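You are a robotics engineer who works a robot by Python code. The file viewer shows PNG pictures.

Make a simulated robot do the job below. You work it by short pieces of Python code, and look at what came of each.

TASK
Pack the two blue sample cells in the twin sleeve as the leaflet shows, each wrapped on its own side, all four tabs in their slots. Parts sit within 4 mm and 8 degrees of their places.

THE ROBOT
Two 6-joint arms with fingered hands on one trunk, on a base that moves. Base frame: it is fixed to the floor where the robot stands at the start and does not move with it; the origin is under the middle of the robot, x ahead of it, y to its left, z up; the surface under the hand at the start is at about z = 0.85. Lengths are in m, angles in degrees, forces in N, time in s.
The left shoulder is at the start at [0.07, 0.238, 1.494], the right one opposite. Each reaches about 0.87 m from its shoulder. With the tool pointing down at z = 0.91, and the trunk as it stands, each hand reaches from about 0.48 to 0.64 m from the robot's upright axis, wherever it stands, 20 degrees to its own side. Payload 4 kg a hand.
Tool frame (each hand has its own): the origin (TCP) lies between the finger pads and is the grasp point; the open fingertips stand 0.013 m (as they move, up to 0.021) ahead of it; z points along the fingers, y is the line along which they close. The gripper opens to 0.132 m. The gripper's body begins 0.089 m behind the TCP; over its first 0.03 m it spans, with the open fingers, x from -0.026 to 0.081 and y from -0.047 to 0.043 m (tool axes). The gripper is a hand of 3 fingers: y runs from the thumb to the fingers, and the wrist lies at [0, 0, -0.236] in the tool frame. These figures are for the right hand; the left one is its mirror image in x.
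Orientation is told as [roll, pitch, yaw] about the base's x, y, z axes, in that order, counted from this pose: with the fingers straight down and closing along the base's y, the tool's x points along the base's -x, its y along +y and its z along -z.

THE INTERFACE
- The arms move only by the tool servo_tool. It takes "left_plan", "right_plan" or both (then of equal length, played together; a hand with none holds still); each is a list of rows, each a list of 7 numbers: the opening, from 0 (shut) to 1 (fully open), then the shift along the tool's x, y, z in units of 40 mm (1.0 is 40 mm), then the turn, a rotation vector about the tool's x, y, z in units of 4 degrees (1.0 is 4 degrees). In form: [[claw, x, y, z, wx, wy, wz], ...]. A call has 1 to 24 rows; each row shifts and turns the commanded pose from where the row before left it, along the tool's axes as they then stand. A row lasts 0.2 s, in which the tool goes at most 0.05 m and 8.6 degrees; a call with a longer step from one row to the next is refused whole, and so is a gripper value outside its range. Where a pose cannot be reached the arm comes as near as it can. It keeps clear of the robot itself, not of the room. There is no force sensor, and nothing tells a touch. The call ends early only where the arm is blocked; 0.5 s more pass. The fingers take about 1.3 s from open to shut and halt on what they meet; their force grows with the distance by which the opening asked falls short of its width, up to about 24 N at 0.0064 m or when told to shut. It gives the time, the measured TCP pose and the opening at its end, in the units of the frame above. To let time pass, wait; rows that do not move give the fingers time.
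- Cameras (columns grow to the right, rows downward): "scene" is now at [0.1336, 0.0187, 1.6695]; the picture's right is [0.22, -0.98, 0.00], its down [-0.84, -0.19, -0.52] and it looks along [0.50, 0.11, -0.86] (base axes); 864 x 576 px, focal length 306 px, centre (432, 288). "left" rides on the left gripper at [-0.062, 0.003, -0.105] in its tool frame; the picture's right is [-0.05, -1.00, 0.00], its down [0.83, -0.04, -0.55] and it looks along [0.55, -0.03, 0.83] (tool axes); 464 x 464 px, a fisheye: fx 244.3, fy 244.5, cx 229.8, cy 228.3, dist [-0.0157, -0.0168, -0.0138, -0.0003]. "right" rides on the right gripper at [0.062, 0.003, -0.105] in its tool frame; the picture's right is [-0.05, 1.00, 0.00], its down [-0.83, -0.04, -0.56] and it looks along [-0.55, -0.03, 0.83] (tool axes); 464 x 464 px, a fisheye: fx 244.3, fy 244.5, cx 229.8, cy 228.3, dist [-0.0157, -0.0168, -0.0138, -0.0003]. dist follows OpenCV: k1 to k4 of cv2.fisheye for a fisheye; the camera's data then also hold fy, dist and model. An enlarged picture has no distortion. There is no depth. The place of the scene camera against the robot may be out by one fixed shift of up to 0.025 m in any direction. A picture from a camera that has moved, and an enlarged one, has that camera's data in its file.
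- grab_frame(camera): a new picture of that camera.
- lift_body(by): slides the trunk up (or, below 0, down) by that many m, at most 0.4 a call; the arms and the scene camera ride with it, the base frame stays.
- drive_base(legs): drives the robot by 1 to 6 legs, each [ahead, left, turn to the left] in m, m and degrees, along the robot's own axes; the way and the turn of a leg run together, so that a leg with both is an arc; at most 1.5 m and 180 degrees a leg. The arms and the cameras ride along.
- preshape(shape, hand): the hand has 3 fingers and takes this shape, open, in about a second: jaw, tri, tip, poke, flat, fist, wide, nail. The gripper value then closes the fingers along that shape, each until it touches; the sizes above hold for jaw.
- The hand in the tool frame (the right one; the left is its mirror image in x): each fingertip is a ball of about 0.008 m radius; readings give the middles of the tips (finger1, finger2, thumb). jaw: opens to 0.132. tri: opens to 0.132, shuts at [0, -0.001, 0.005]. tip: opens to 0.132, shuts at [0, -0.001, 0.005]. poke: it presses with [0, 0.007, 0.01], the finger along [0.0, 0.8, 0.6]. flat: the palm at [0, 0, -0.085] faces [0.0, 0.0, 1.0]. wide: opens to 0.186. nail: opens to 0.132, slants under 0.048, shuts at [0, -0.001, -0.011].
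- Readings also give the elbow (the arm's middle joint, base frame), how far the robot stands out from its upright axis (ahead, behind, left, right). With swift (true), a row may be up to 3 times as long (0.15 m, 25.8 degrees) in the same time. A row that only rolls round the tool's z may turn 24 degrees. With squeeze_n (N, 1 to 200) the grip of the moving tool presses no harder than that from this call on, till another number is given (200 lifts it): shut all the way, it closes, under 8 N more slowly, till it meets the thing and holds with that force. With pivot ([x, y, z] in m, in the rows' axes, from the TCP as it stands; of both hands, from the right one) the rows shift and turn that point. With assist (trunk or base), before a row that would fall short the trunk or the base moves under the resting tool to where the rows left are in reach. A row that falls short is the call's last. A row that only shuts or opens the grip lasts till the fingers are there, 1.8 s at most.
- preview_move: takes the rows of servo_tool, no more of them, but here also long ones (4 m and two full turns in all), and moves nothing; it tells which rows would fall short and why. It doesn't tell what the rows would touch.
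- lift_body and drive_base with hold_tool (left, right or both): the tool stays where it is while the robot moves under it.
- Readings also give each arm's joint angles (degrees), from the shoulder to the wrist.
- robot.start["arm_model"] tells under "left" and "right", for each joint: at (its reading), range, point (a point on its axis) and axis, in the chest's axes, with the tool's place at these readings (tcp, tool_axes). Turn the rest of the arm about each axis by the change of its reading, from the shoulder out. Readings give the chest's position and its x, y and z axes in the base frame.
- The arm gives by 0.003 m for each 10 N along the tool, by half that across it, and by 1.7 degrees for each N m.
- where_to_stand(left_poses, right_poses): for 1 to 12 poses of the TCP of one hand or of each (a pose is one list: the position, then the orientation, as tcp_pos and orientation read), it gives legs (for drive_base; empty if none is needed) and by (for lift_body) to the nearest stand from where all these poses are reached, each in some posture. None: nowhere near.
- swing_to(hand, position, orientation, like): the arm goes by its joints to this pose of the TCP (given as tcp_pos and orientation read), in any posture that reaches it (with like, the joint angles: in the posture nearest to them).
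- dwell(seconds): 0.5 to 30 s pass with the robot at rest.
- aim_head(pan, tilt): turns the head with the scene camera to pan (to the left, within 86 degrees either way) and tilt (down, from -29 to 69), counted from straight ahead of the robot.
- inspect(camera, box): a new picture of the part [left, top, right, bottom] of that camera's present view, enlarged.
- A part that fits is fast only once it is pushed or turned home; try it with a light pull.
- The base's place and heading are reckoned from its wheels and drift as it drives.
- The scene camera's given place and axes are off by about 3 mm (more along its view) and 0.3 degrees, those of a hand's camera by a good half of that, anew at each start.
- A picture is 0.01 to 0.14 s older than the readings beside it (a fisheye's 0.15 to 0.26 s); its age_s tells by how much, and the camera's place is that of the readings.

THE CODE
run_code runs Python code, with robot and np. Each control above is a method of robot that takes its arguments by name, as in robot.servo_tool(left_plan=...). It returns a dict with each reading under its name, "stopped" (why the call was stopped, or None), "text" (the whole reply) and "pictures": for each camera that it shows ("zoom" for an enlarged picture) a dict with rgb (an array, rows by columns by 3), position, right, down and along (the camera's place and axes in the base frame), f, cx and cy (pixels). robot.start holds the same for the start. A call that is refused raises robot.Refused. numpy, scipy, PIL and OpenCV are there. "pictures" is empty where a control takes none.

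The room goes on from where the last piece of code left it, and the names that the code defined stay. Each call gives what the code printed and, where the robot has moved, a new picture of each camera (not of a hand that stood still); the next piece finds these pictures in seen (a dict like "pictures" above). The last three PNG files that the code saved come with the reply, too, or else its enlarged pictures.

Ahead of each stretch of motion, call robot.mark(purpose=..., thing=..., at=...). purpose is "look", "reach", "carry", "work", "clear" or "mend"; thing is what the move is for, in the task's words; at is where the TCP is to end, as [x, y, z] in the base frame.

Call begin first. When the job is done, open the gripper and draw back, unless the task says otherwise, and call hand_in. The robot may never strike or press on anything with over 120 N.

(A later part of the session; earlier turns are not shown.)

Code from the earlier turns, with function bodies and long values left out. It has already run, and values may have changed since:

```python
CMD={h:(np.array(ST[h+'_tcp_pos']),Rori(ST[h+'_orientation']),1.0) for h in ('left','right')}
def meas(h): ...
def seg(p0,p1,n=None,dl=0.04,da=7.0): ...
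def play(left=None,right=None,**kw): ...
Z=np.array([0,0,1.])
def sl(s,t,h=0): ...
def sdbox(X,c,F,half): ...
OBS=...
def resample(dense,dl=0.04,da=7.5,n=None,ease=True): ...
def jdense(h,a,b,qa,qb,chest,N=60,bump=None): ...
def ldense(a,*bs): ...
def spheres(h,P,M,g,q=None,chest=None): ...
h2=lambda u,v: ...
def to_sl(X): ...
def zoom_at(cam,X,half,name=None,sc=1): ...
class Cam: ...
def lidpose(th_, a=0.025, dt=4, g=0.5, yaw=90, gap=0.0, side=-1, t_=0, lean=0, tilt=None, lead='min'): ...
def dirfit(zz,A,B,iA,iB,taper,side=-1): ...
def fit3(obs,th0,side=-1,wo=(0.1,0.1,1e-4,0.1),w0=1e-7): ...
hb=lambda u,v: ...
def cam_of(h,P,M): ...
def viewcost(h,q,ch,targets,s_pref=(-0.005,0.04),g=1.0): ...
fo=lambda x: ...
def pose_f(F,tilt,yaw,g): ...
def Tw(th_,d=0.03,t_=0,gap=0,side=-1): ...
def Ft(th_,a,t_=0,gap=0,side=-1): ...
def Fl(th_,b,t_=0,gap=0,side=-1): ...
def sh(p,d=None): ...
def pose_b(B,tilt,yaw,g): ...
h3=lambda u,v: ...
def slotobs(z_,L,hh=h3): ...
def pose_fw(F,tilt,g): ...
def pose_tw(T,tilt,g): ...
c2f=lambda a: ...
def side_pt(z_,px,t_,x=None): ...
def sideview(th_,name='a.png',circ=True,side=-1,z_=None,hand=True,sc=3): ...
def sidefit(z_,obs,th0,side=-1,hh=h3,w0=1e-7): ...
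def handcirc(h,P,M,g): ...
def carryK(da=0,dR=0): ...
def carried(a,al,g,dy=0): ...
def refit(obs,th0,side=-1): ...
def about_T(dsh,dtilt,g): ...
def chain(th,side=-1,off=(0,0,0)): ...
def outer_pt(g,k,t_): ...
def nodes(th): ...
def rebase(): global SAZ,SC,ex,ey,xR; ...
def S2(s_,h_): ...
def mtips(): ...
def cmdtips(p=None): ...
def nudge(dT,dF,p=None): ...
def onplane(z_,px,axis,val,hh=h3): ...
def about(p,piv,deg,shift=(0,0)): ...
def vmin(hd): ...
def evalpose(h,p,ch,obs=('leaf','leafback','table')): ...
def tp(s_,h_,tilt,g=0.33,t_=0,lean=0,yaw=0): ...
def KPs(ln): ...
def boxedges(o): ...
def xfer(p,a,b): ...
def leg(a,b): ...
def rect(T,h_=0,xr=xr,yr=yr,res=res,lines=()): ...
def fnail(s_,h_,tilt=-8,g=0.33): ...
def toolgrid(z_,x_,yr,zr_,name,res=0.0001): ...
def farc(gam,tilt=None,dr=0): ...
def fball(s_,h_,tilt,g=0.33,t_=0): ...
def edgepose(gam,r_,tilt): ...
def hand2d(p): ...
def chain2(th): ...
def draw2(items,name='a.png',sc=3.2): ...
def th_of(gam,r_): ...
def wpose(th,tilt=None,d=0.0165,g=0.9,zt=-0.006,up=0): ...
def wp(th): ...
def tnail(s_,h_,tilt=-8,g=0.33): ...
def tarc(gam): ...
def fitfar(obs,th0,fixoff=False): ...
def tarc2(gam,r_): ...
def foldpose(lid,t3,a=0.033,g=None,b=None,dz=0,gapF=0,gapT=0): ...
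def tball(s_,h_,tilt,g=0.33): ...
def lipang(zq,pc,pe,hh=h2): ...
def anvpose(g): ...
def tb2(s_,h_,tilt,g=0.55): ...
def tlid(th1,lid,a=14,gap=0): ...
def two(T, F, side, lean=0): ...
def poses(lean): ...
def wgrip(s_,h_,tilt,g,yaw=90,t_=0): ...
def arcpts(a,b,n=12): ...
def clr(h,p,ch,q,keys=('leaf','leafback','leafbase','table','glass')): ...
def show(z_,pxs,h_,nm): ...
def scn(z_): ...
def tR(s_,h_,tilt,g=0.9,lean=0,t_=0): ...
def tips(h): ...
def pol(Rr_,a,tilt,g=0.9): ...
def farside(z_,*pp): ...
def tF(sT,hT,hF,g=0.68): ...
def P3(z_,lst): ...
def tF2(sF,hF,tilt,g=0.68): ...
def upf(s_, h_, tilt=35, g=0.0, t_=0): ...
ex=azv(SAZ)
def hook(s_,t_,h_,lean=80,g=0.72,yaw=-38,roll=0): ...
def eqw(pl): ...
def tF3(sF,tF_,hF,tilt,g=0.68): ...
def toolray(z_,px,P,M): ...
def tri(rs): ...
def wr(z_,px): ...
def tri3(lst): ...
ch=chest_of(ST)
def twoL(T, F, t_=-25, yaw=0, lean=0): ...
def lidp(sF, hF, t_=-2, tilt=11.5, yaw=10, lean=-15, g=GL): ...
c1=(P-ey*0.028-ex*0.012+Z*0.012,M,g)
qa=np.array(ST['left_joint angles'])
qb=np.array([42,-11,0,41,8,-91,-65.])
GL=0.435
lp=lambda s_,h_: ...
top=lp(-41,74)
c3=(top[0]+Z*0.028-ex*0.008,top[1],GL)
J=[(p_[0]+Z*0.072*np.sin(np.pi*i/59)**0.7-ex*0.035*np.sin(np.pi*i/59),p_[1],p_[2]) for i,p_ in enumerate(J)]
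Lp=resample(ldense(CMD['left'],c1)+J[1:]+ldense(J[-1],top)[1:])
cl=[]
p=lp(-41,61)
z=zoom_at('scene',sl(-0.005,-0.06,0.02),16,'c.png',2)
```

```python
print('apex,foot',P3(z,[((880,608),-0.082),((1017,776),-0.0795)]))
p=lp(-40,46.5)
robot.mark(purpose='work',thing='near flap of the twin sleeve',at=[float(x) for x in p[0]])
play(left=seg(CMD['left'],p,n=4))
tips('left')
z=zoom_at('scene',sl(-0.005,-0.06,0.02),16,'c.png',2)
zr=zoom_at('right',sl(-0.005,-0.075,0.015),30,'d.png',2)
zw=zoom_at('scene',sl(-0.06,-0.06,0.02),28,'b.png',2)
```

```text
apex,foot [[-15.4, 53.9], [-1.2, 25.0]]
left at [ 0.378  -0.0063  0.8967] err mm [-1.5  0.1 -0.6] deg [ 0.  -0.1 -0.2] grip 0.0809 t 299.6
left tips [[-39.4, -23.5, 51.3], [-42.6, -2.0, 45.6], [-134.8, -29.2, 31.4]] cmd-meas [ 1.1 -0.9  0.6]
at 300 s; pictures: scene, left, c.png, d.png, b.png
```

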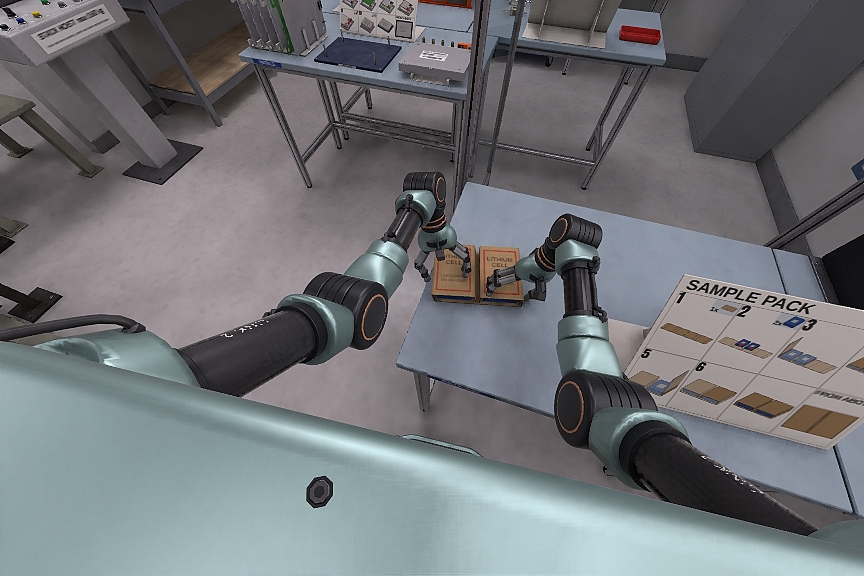

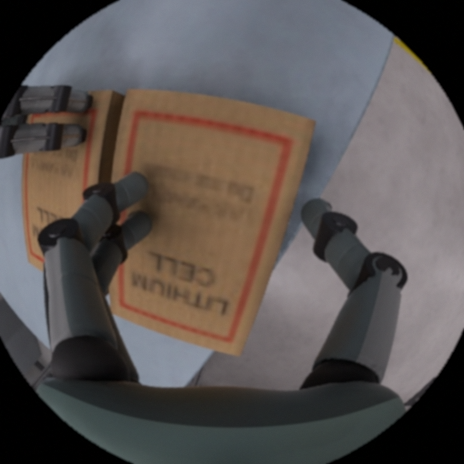

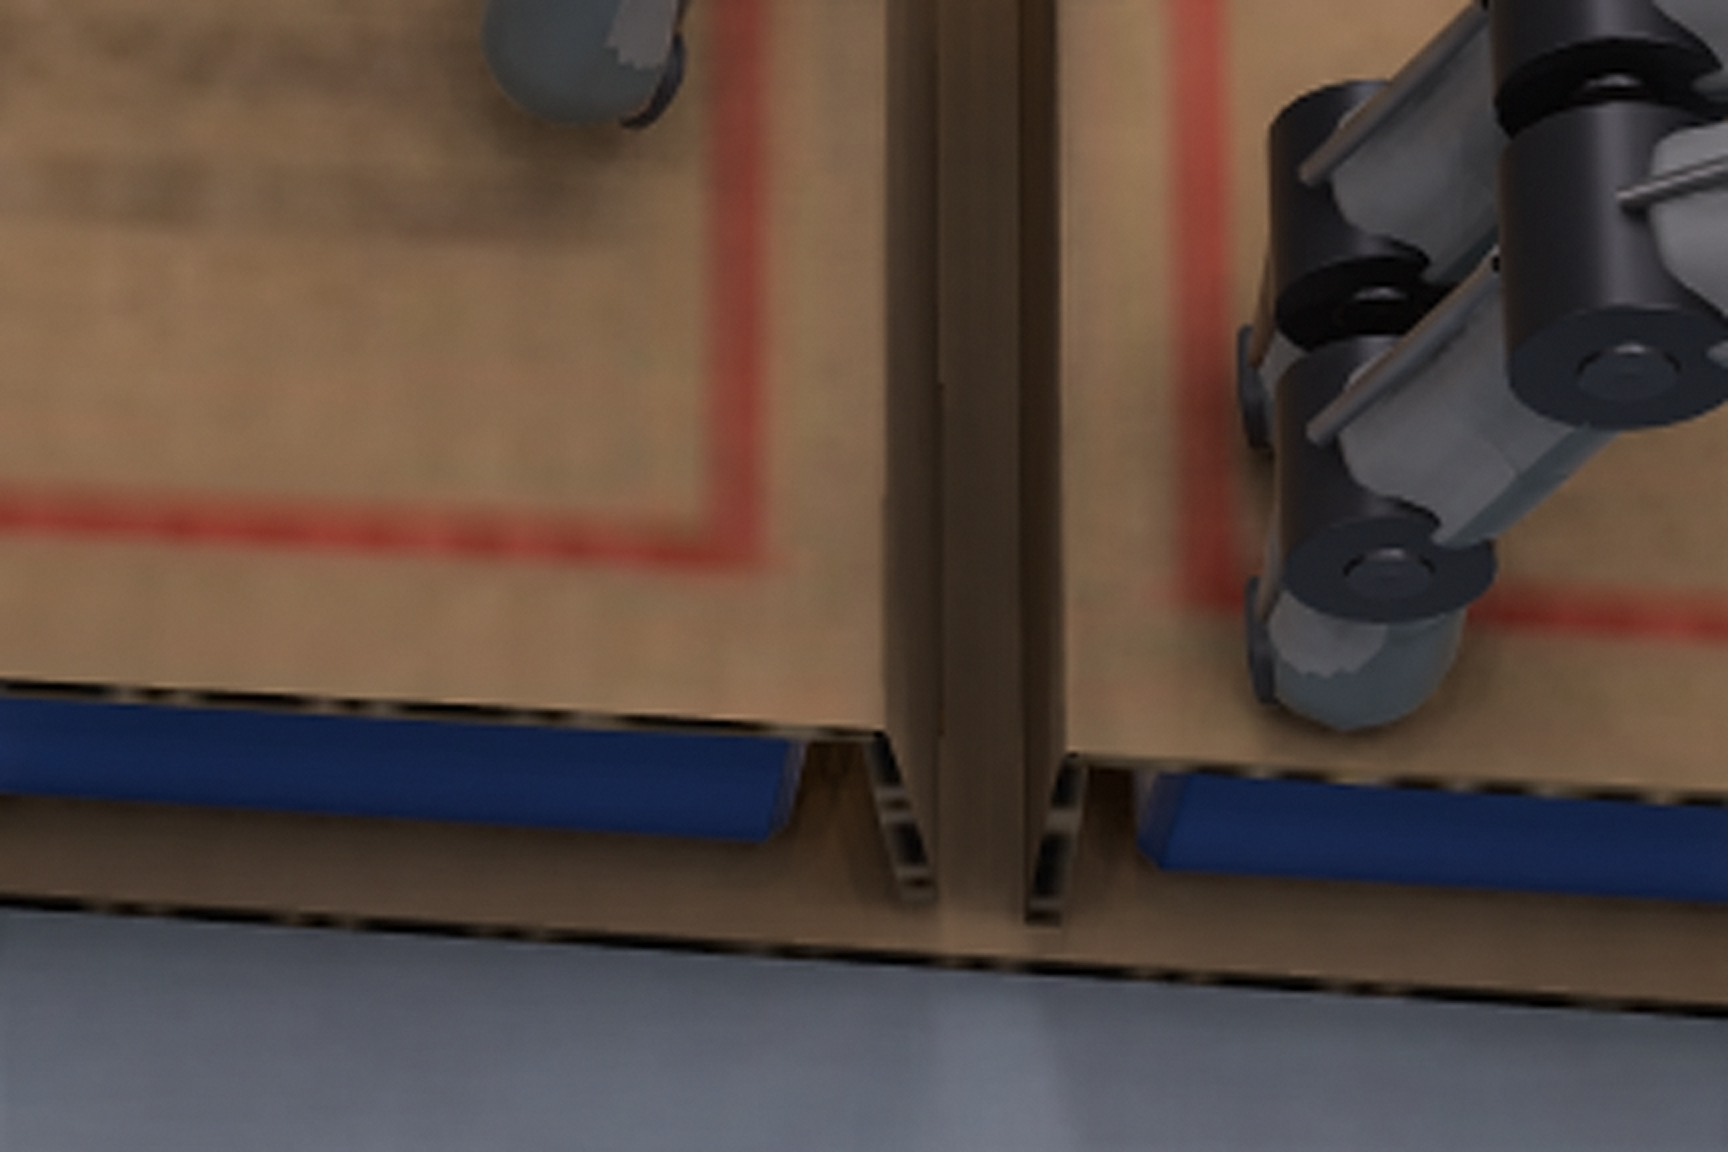

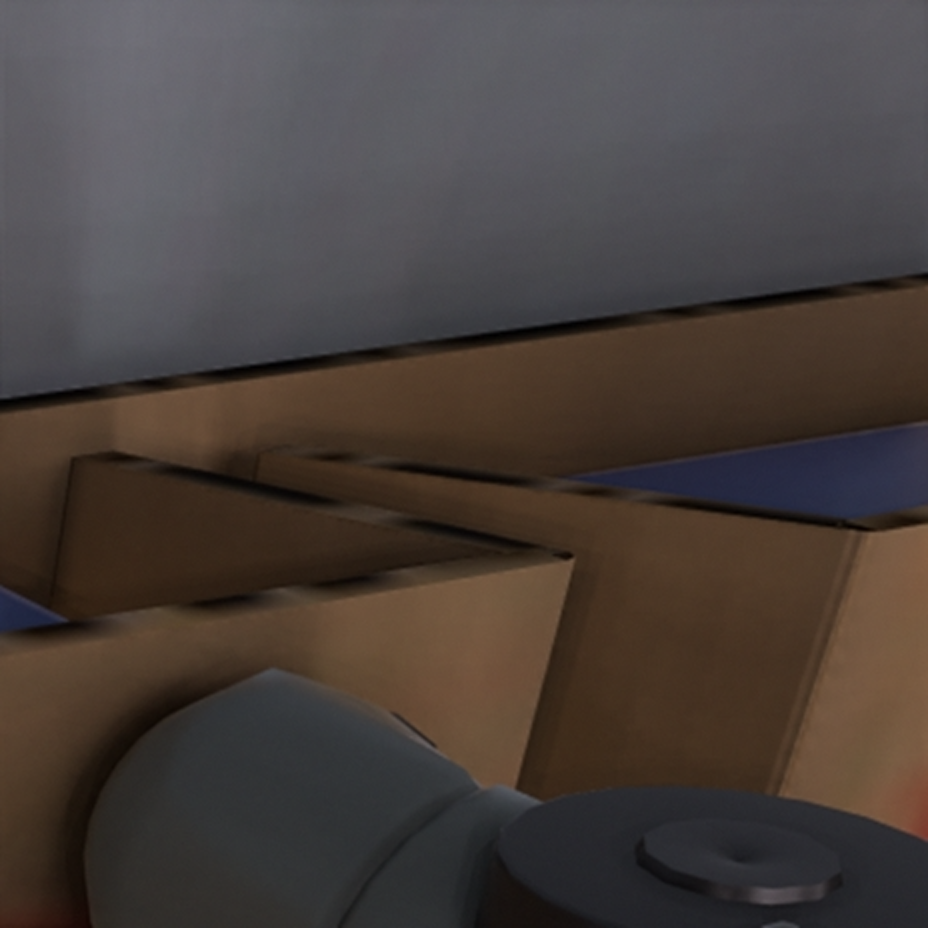

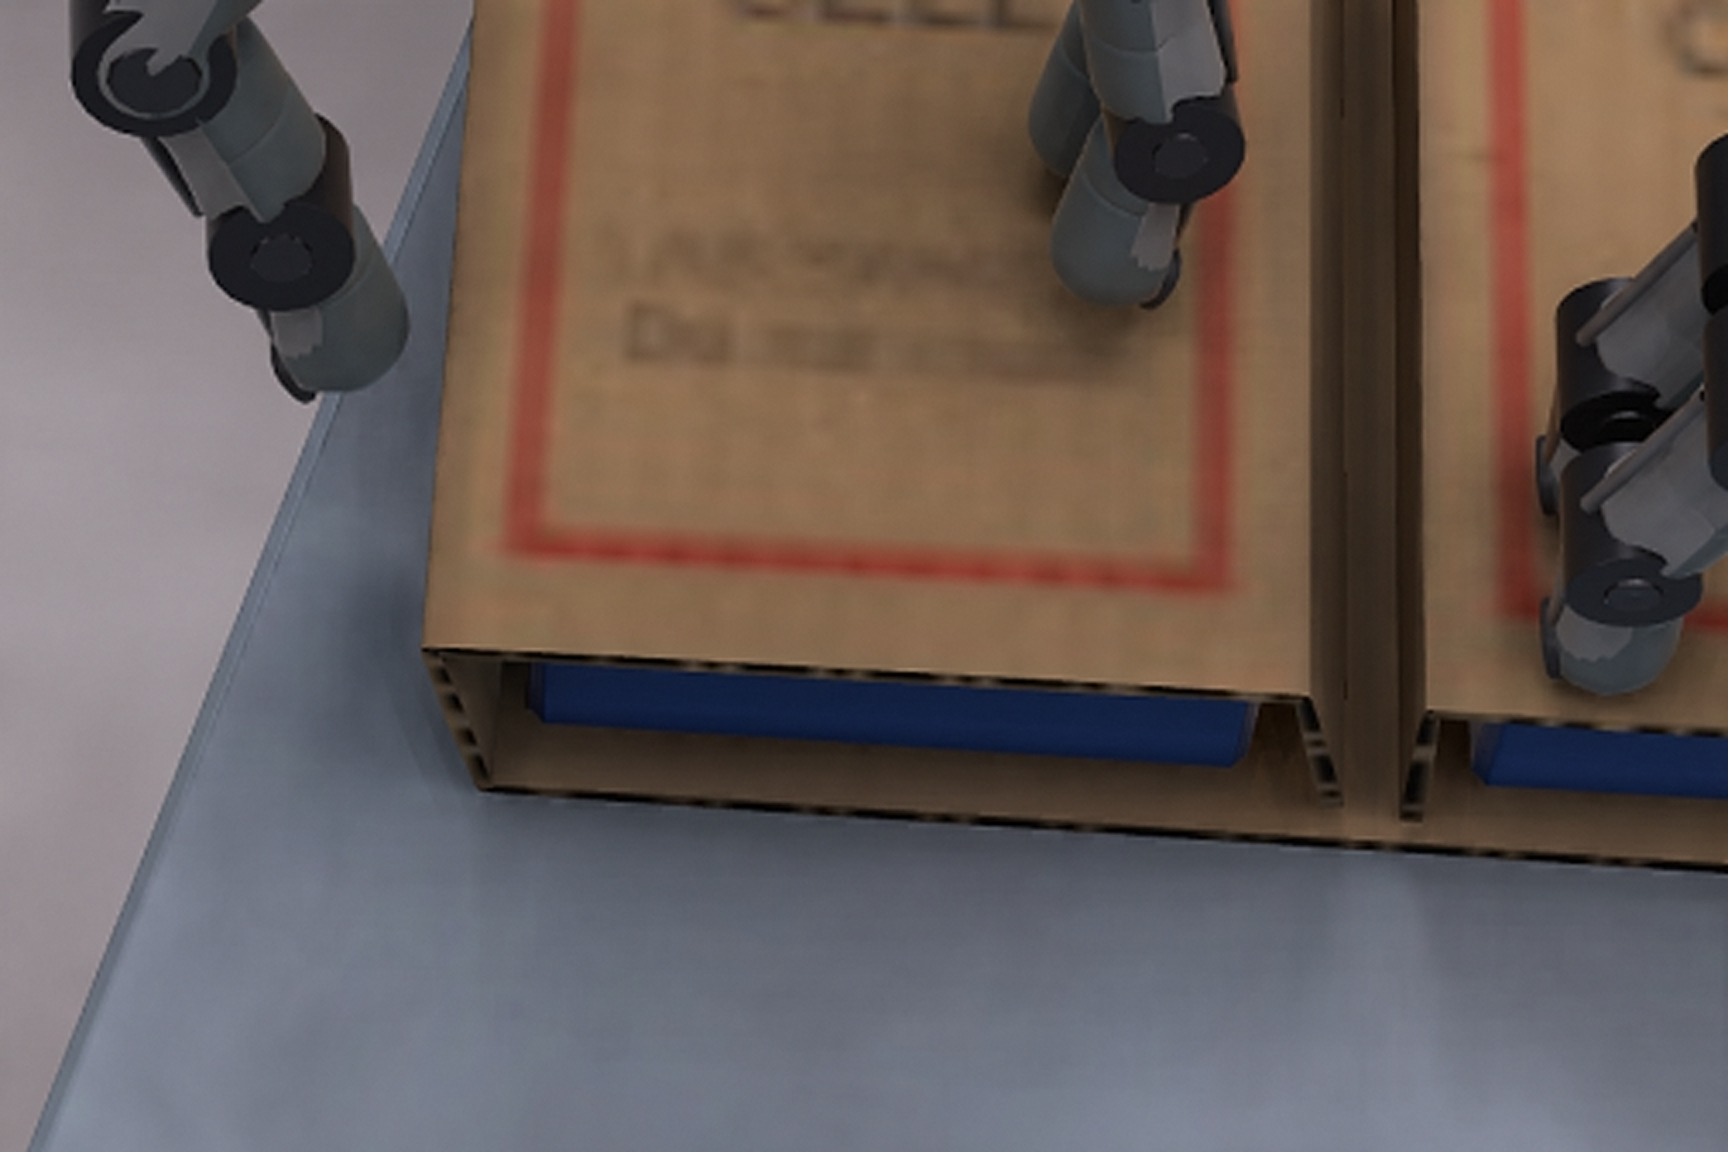

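```python
def footh(zr_,pn,pf):
    a=onplane(zr_,pn,'t',TF,h2); b=onplane(zr_,pf,'t',TF,h2); return a,b
def fin():
    Pm,Mm=meas('left'); return to_sl(Pm+Mm@np.array([0.012*(1 if Mm[2,0]<0 else -1),GL*0.093+0.0085,0.005])).round(2)
print('fin',fin())
print(P3(z,[((936,899),-0.0785),((905,903),-0.0785),((1025,924),-0.0785),((1060,926),-0.0785)]))
p=lp(-35,45.8)
robot.mark(purpose='work',thing='near flap of the twin sleeve',at=[float(x) for x in p[0]])
play(left=seg(CMD['left'],p,n=3))
tips('left');print('fin',fin())
z=zoom_at('scene',sl(-0.005,-0.06,0.02),16,'c.png',2)
zr=zoom_at('right',sl(-0.005,-0.075,0.015),30,'d.png',2)
zw=zoom_at('scene',sl(-0.06,-0.06,0.02),28,'b.png',2)
```

```text
fin [-41.05  -1.25  45.96]
[[-4.8, 2.2], [-7.2, 1.2], [2.8, -1.1], [5.7, -1.0]]
left at [ 0.3824 -0.003   0.896 ] err mm [-1.   0.3 -0.6] deg [-0.  -0.1 -0.2] grip 0.0806 t 300.7
left tips [[-33.9, -23.6, 50.5], [-37.0, -2.0, 44.8], [-129.4, -29.3, 30.8]] cmd-meas [ 0.6 -0.9  0.6]
fin [-35.54  -1.34  45.18]
at 301 s; pictures: scene, left, c.png, d.png, b.png
```

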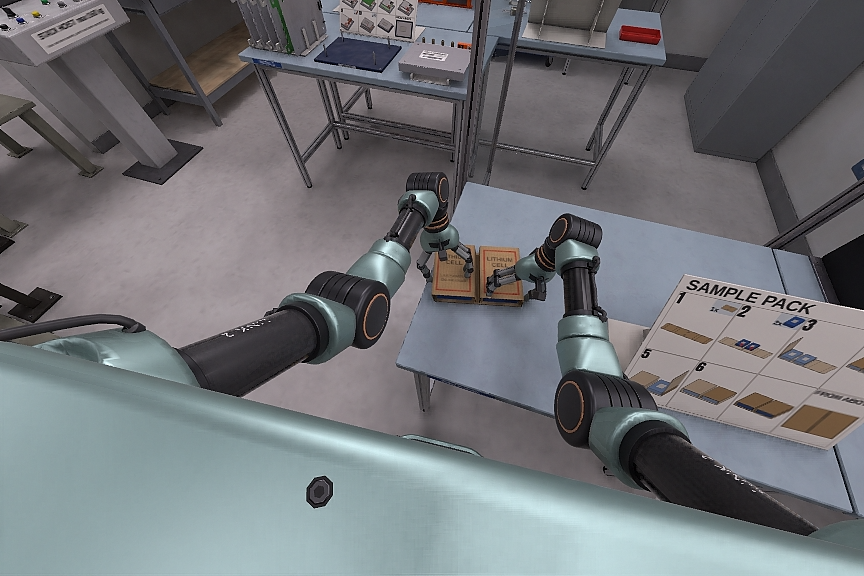

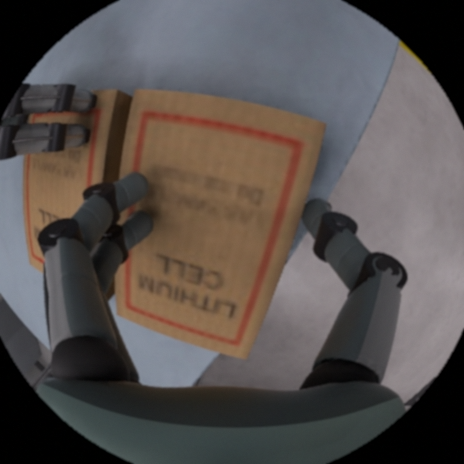

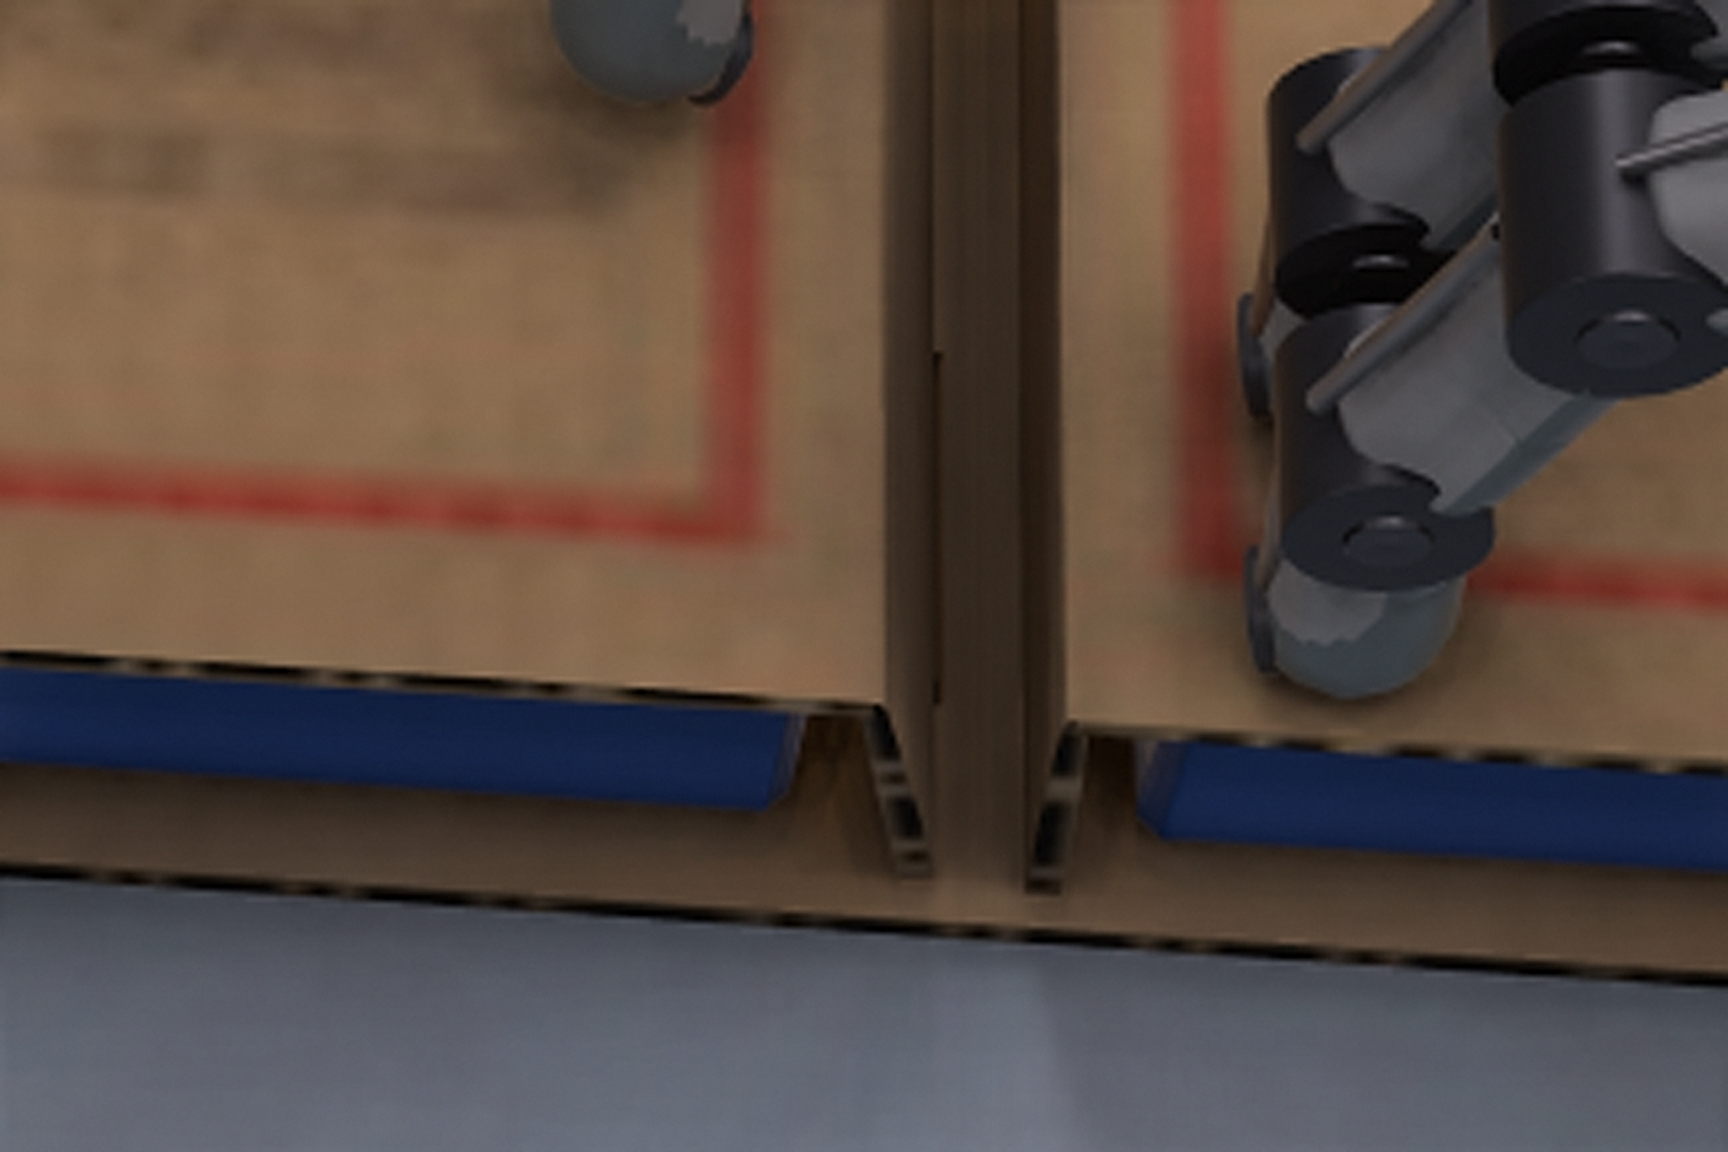

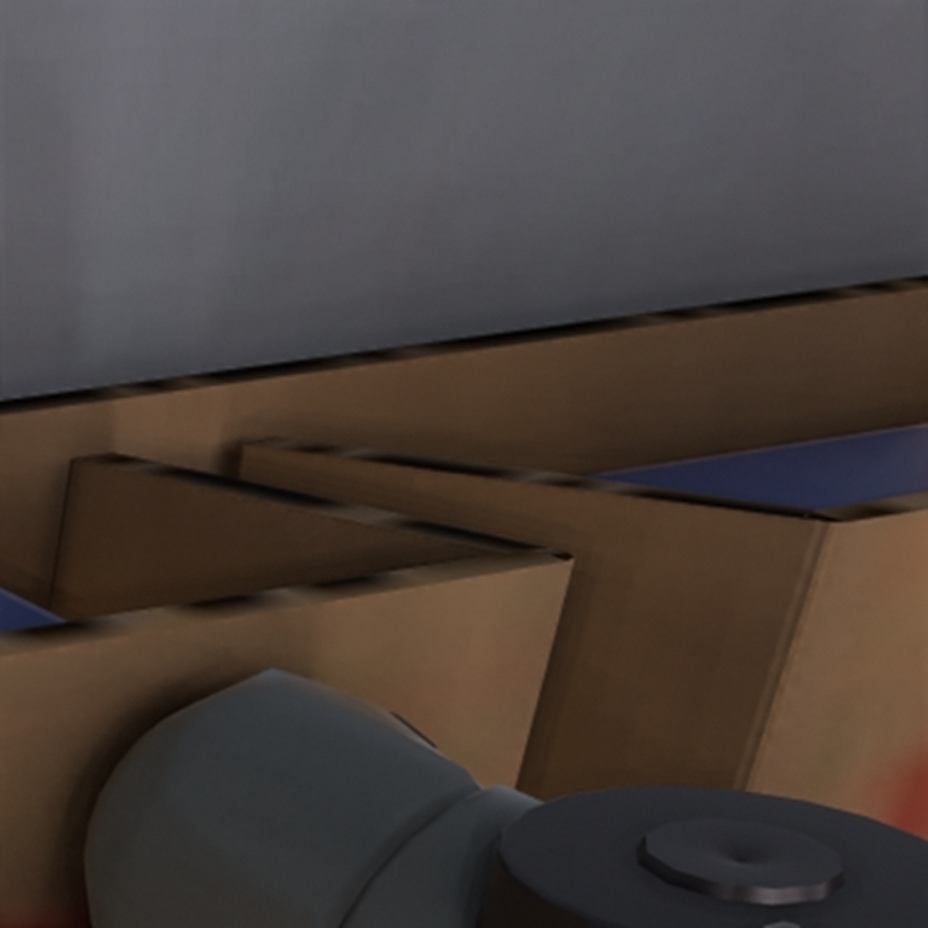

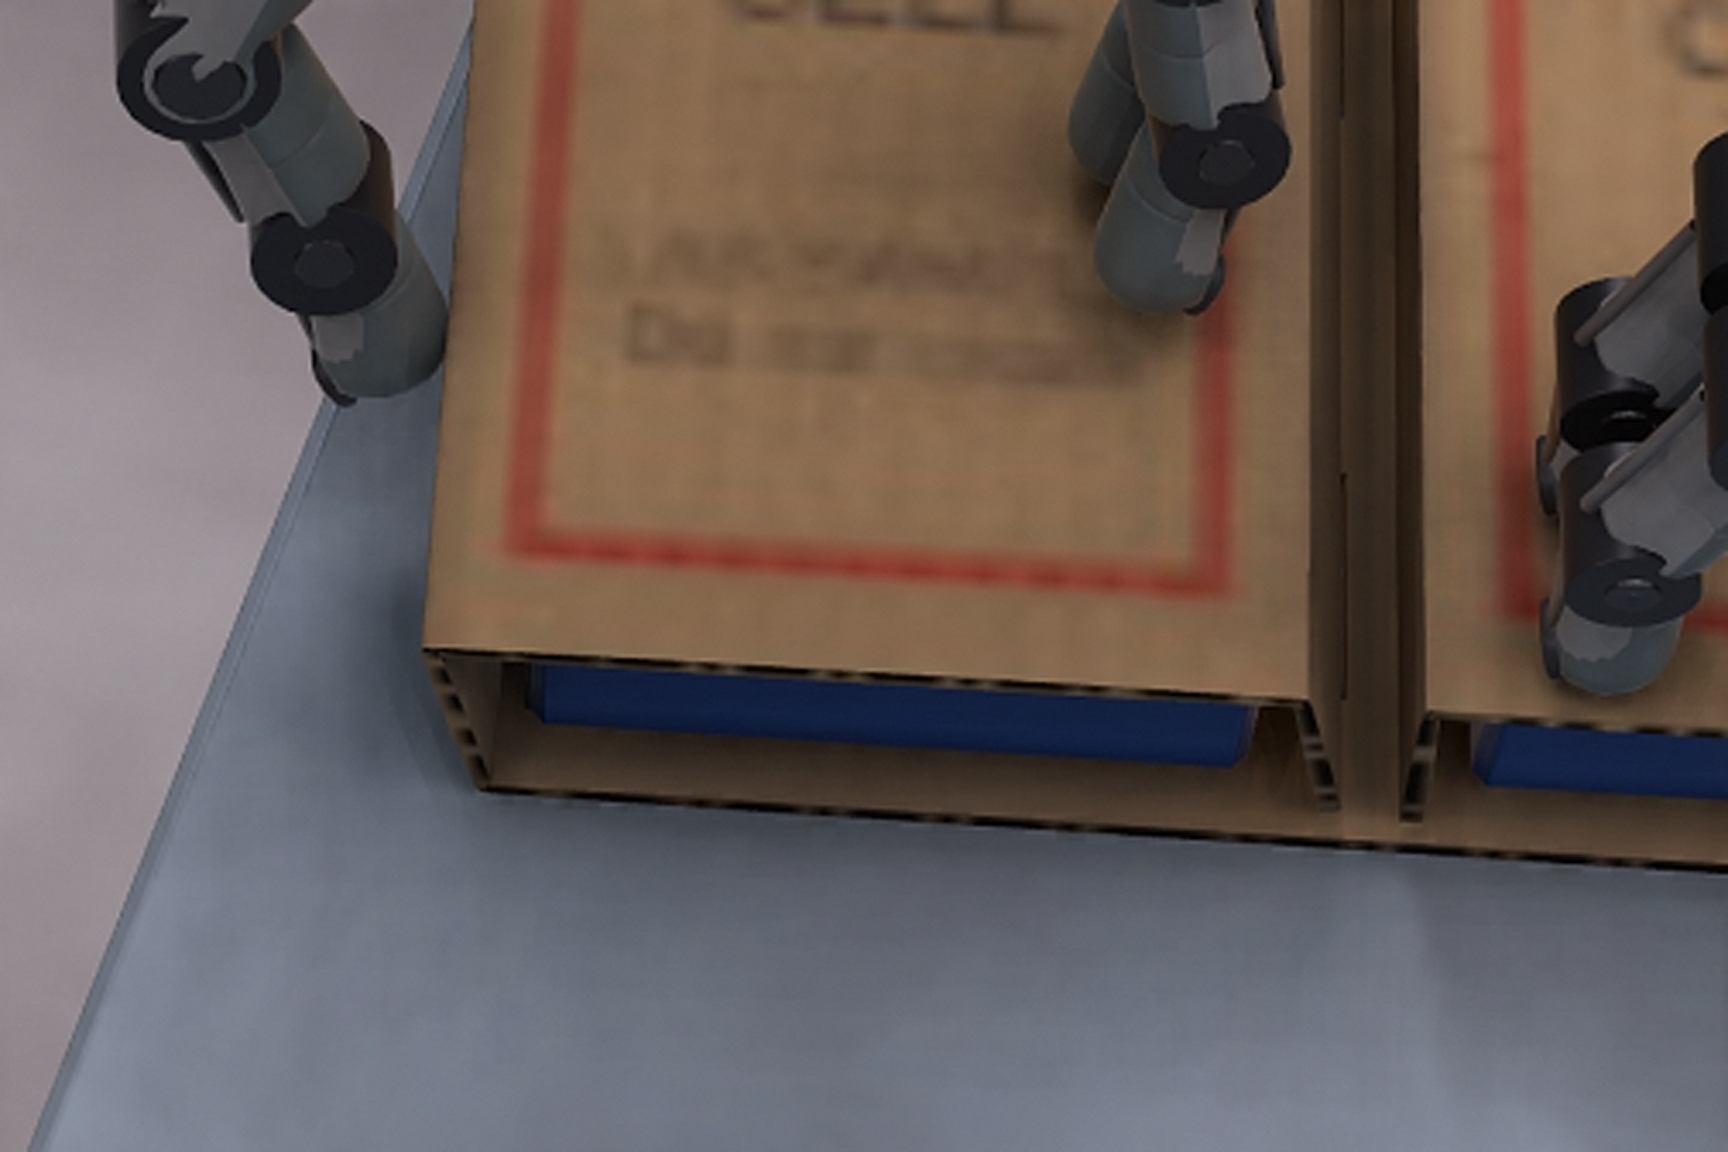

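```python
def look():
    global z,zr,zw
    tips('left');print('fin',fin())
    z=zoom_at('scene',sl(-0.005,-0.06,0.02),16,'c.png',2)
    zr=zoom_at('right',sl(-0.005,-0.075,0.015),30,'d.png',2)
    zw=zoom_at('scene',sl(-0.06,-0.06,0.02),28,'b.png',2)
p=lp(-29,45.55)
robot.mark(purpose='work',thing='near wall of the twin sleeve',at=[float(x) for x in p[0]])
play(left=seg(CMD['left'],p,n=4))
look()
```

```text
left at [ 0.3855 -0.0002  0.8961] err mm [-2.7 -0.6 -0.3] deg [-0.2  0.1 -0.3] grip 0.0818 t 302.0
left tips [[-29.7, -23.3, 50.5], [-30.9, -1.5, 44.9], [-129.3, -29.0, 28.6]] cmd-meas [ 2.5 -1.2  0.3]
fin [-31.35  -1.06  45.11]
at 302 s; pictures: scene, left, c.png, d.png, b.png
```

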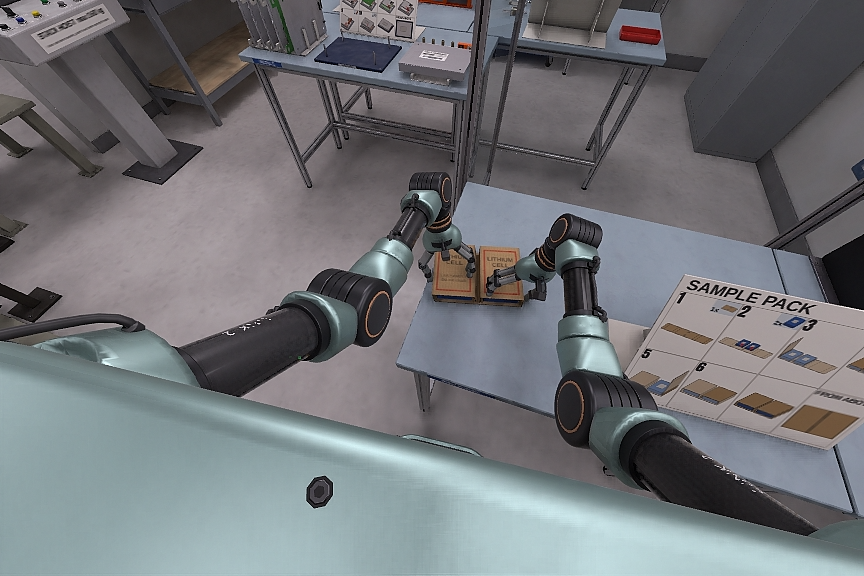

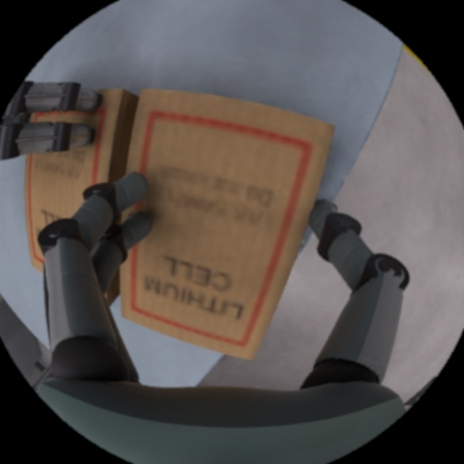

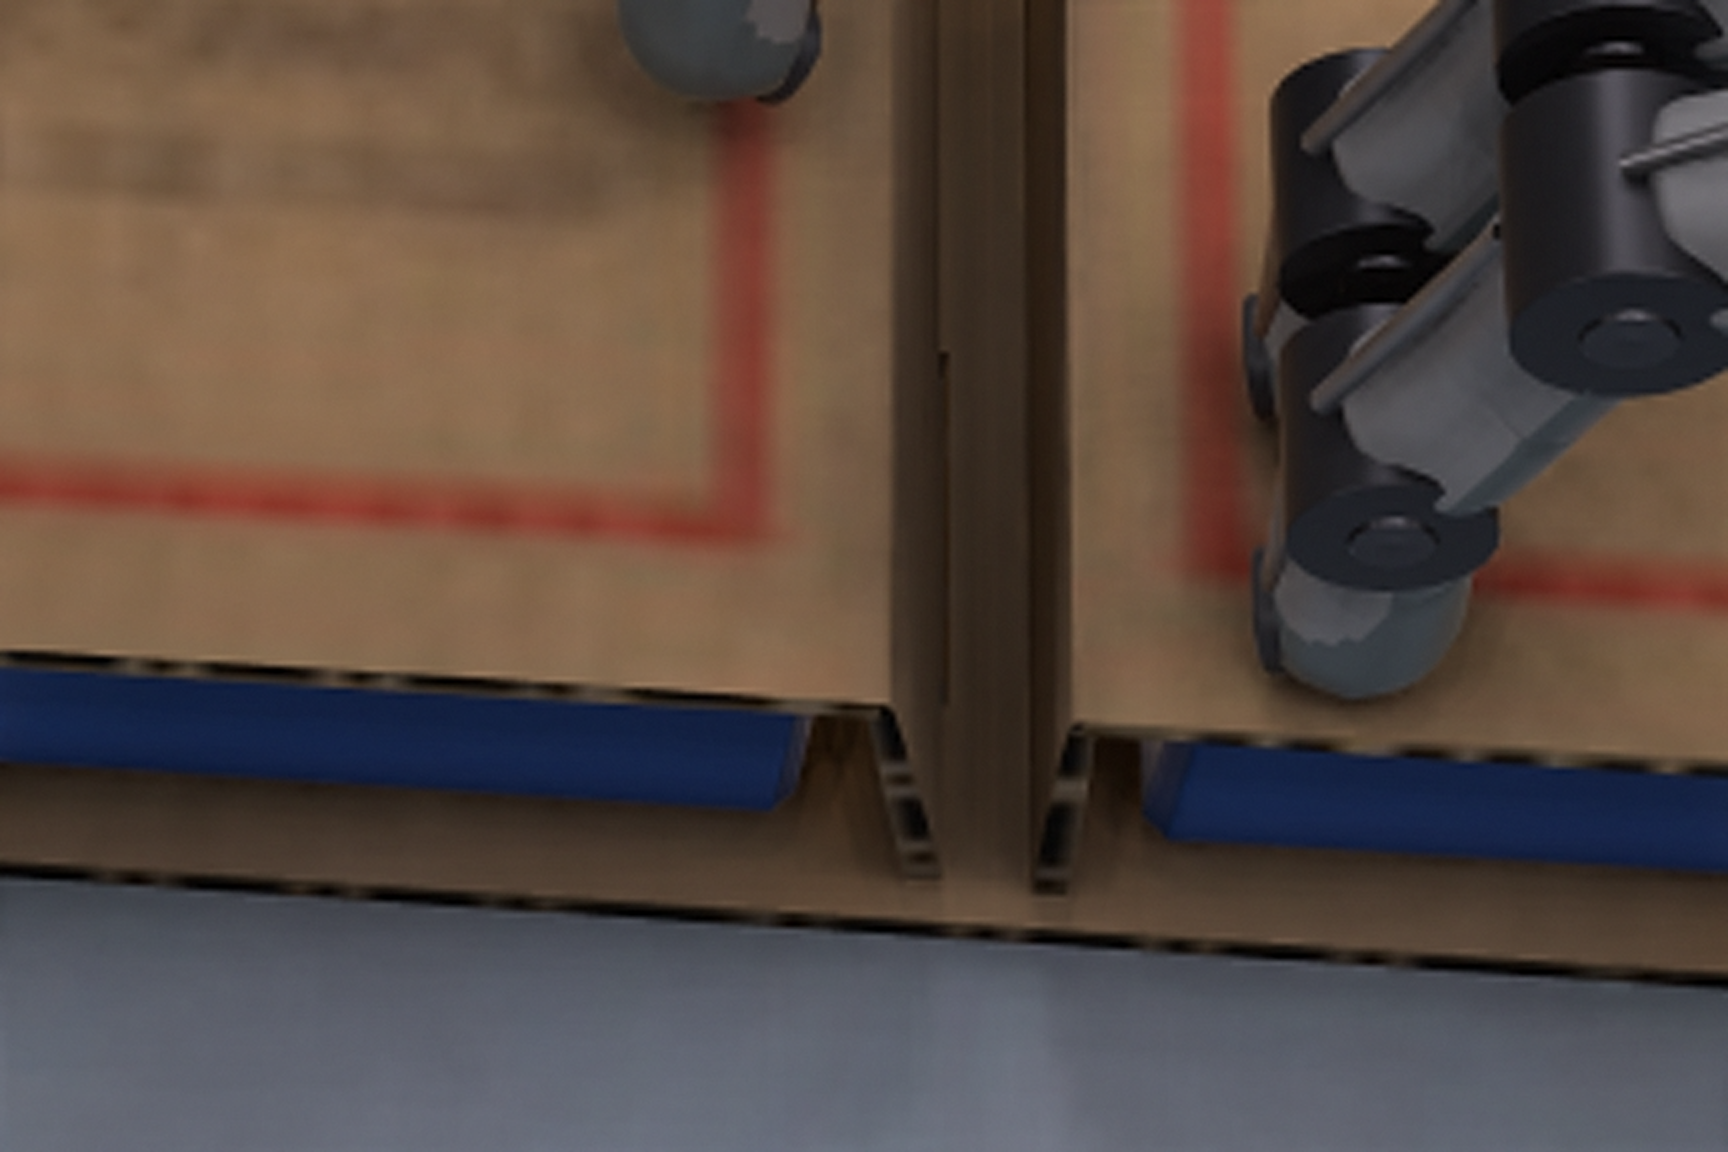

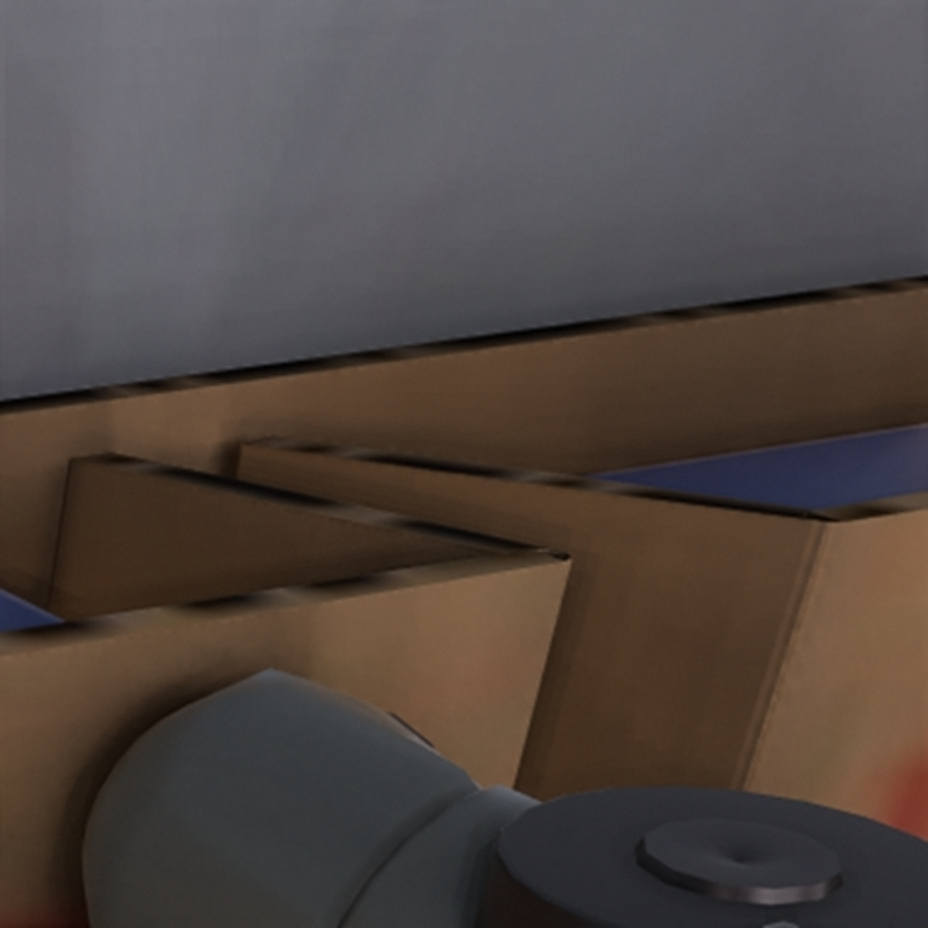

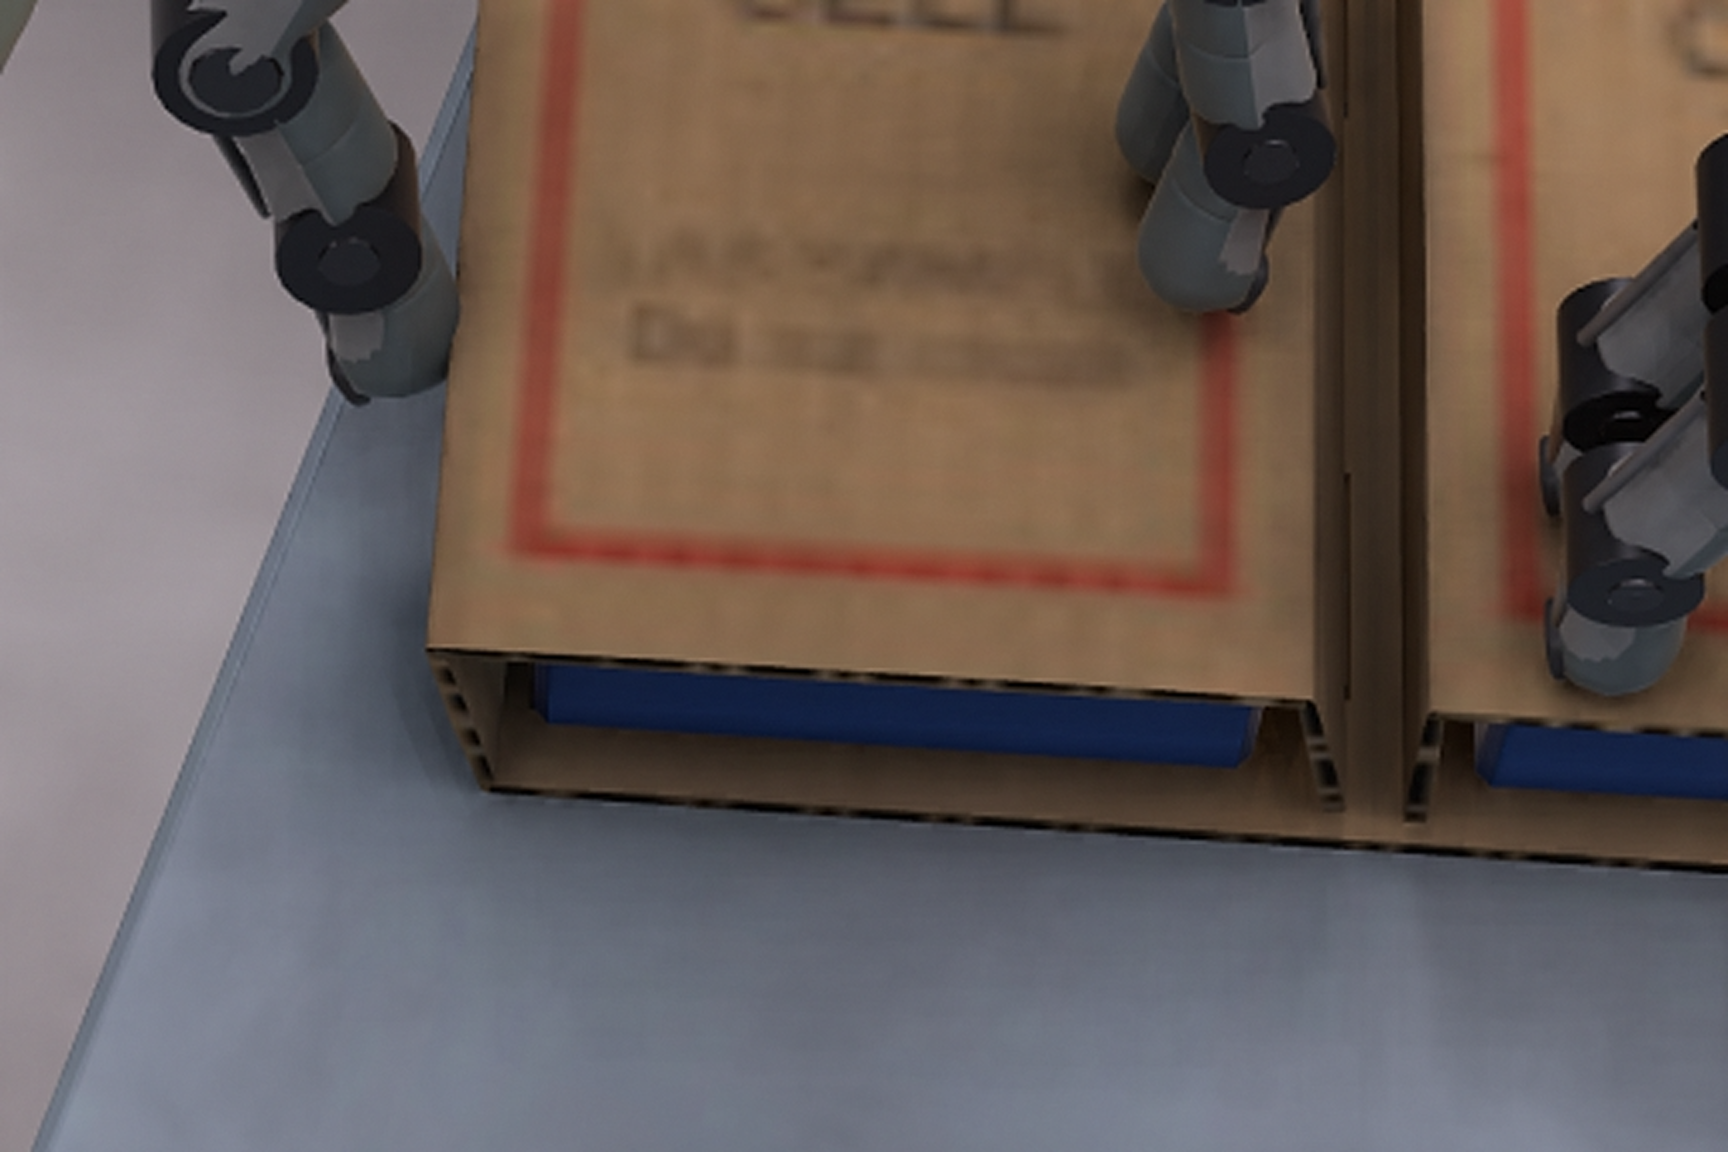

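```python
p=lp(-24,45.2)
robot.mark(purpose='work',thing='near wall of the twin sleeve',at=[float(x) for x in p[0]])
play(left=seg(CMD['left'],p,n=4))
look()
```

```text
left at [0.3875 0.0001 0.8948] err mm [-4.6 -3.3 -1.2] deg [-0.4  0.3 -0.3] grip 0.0818 t 303.3
left tips [[-27.9, -24.3, 48.9], [-29.1, -2.4, 43.4], [-126.0, -29.7, 29.7]] cmd-meas [ 5.7 -0.2  1.2]
fin [-29.59  -2.03  43.57]
at 303 s; pictures: scene, c.png, d.png, b.png
```

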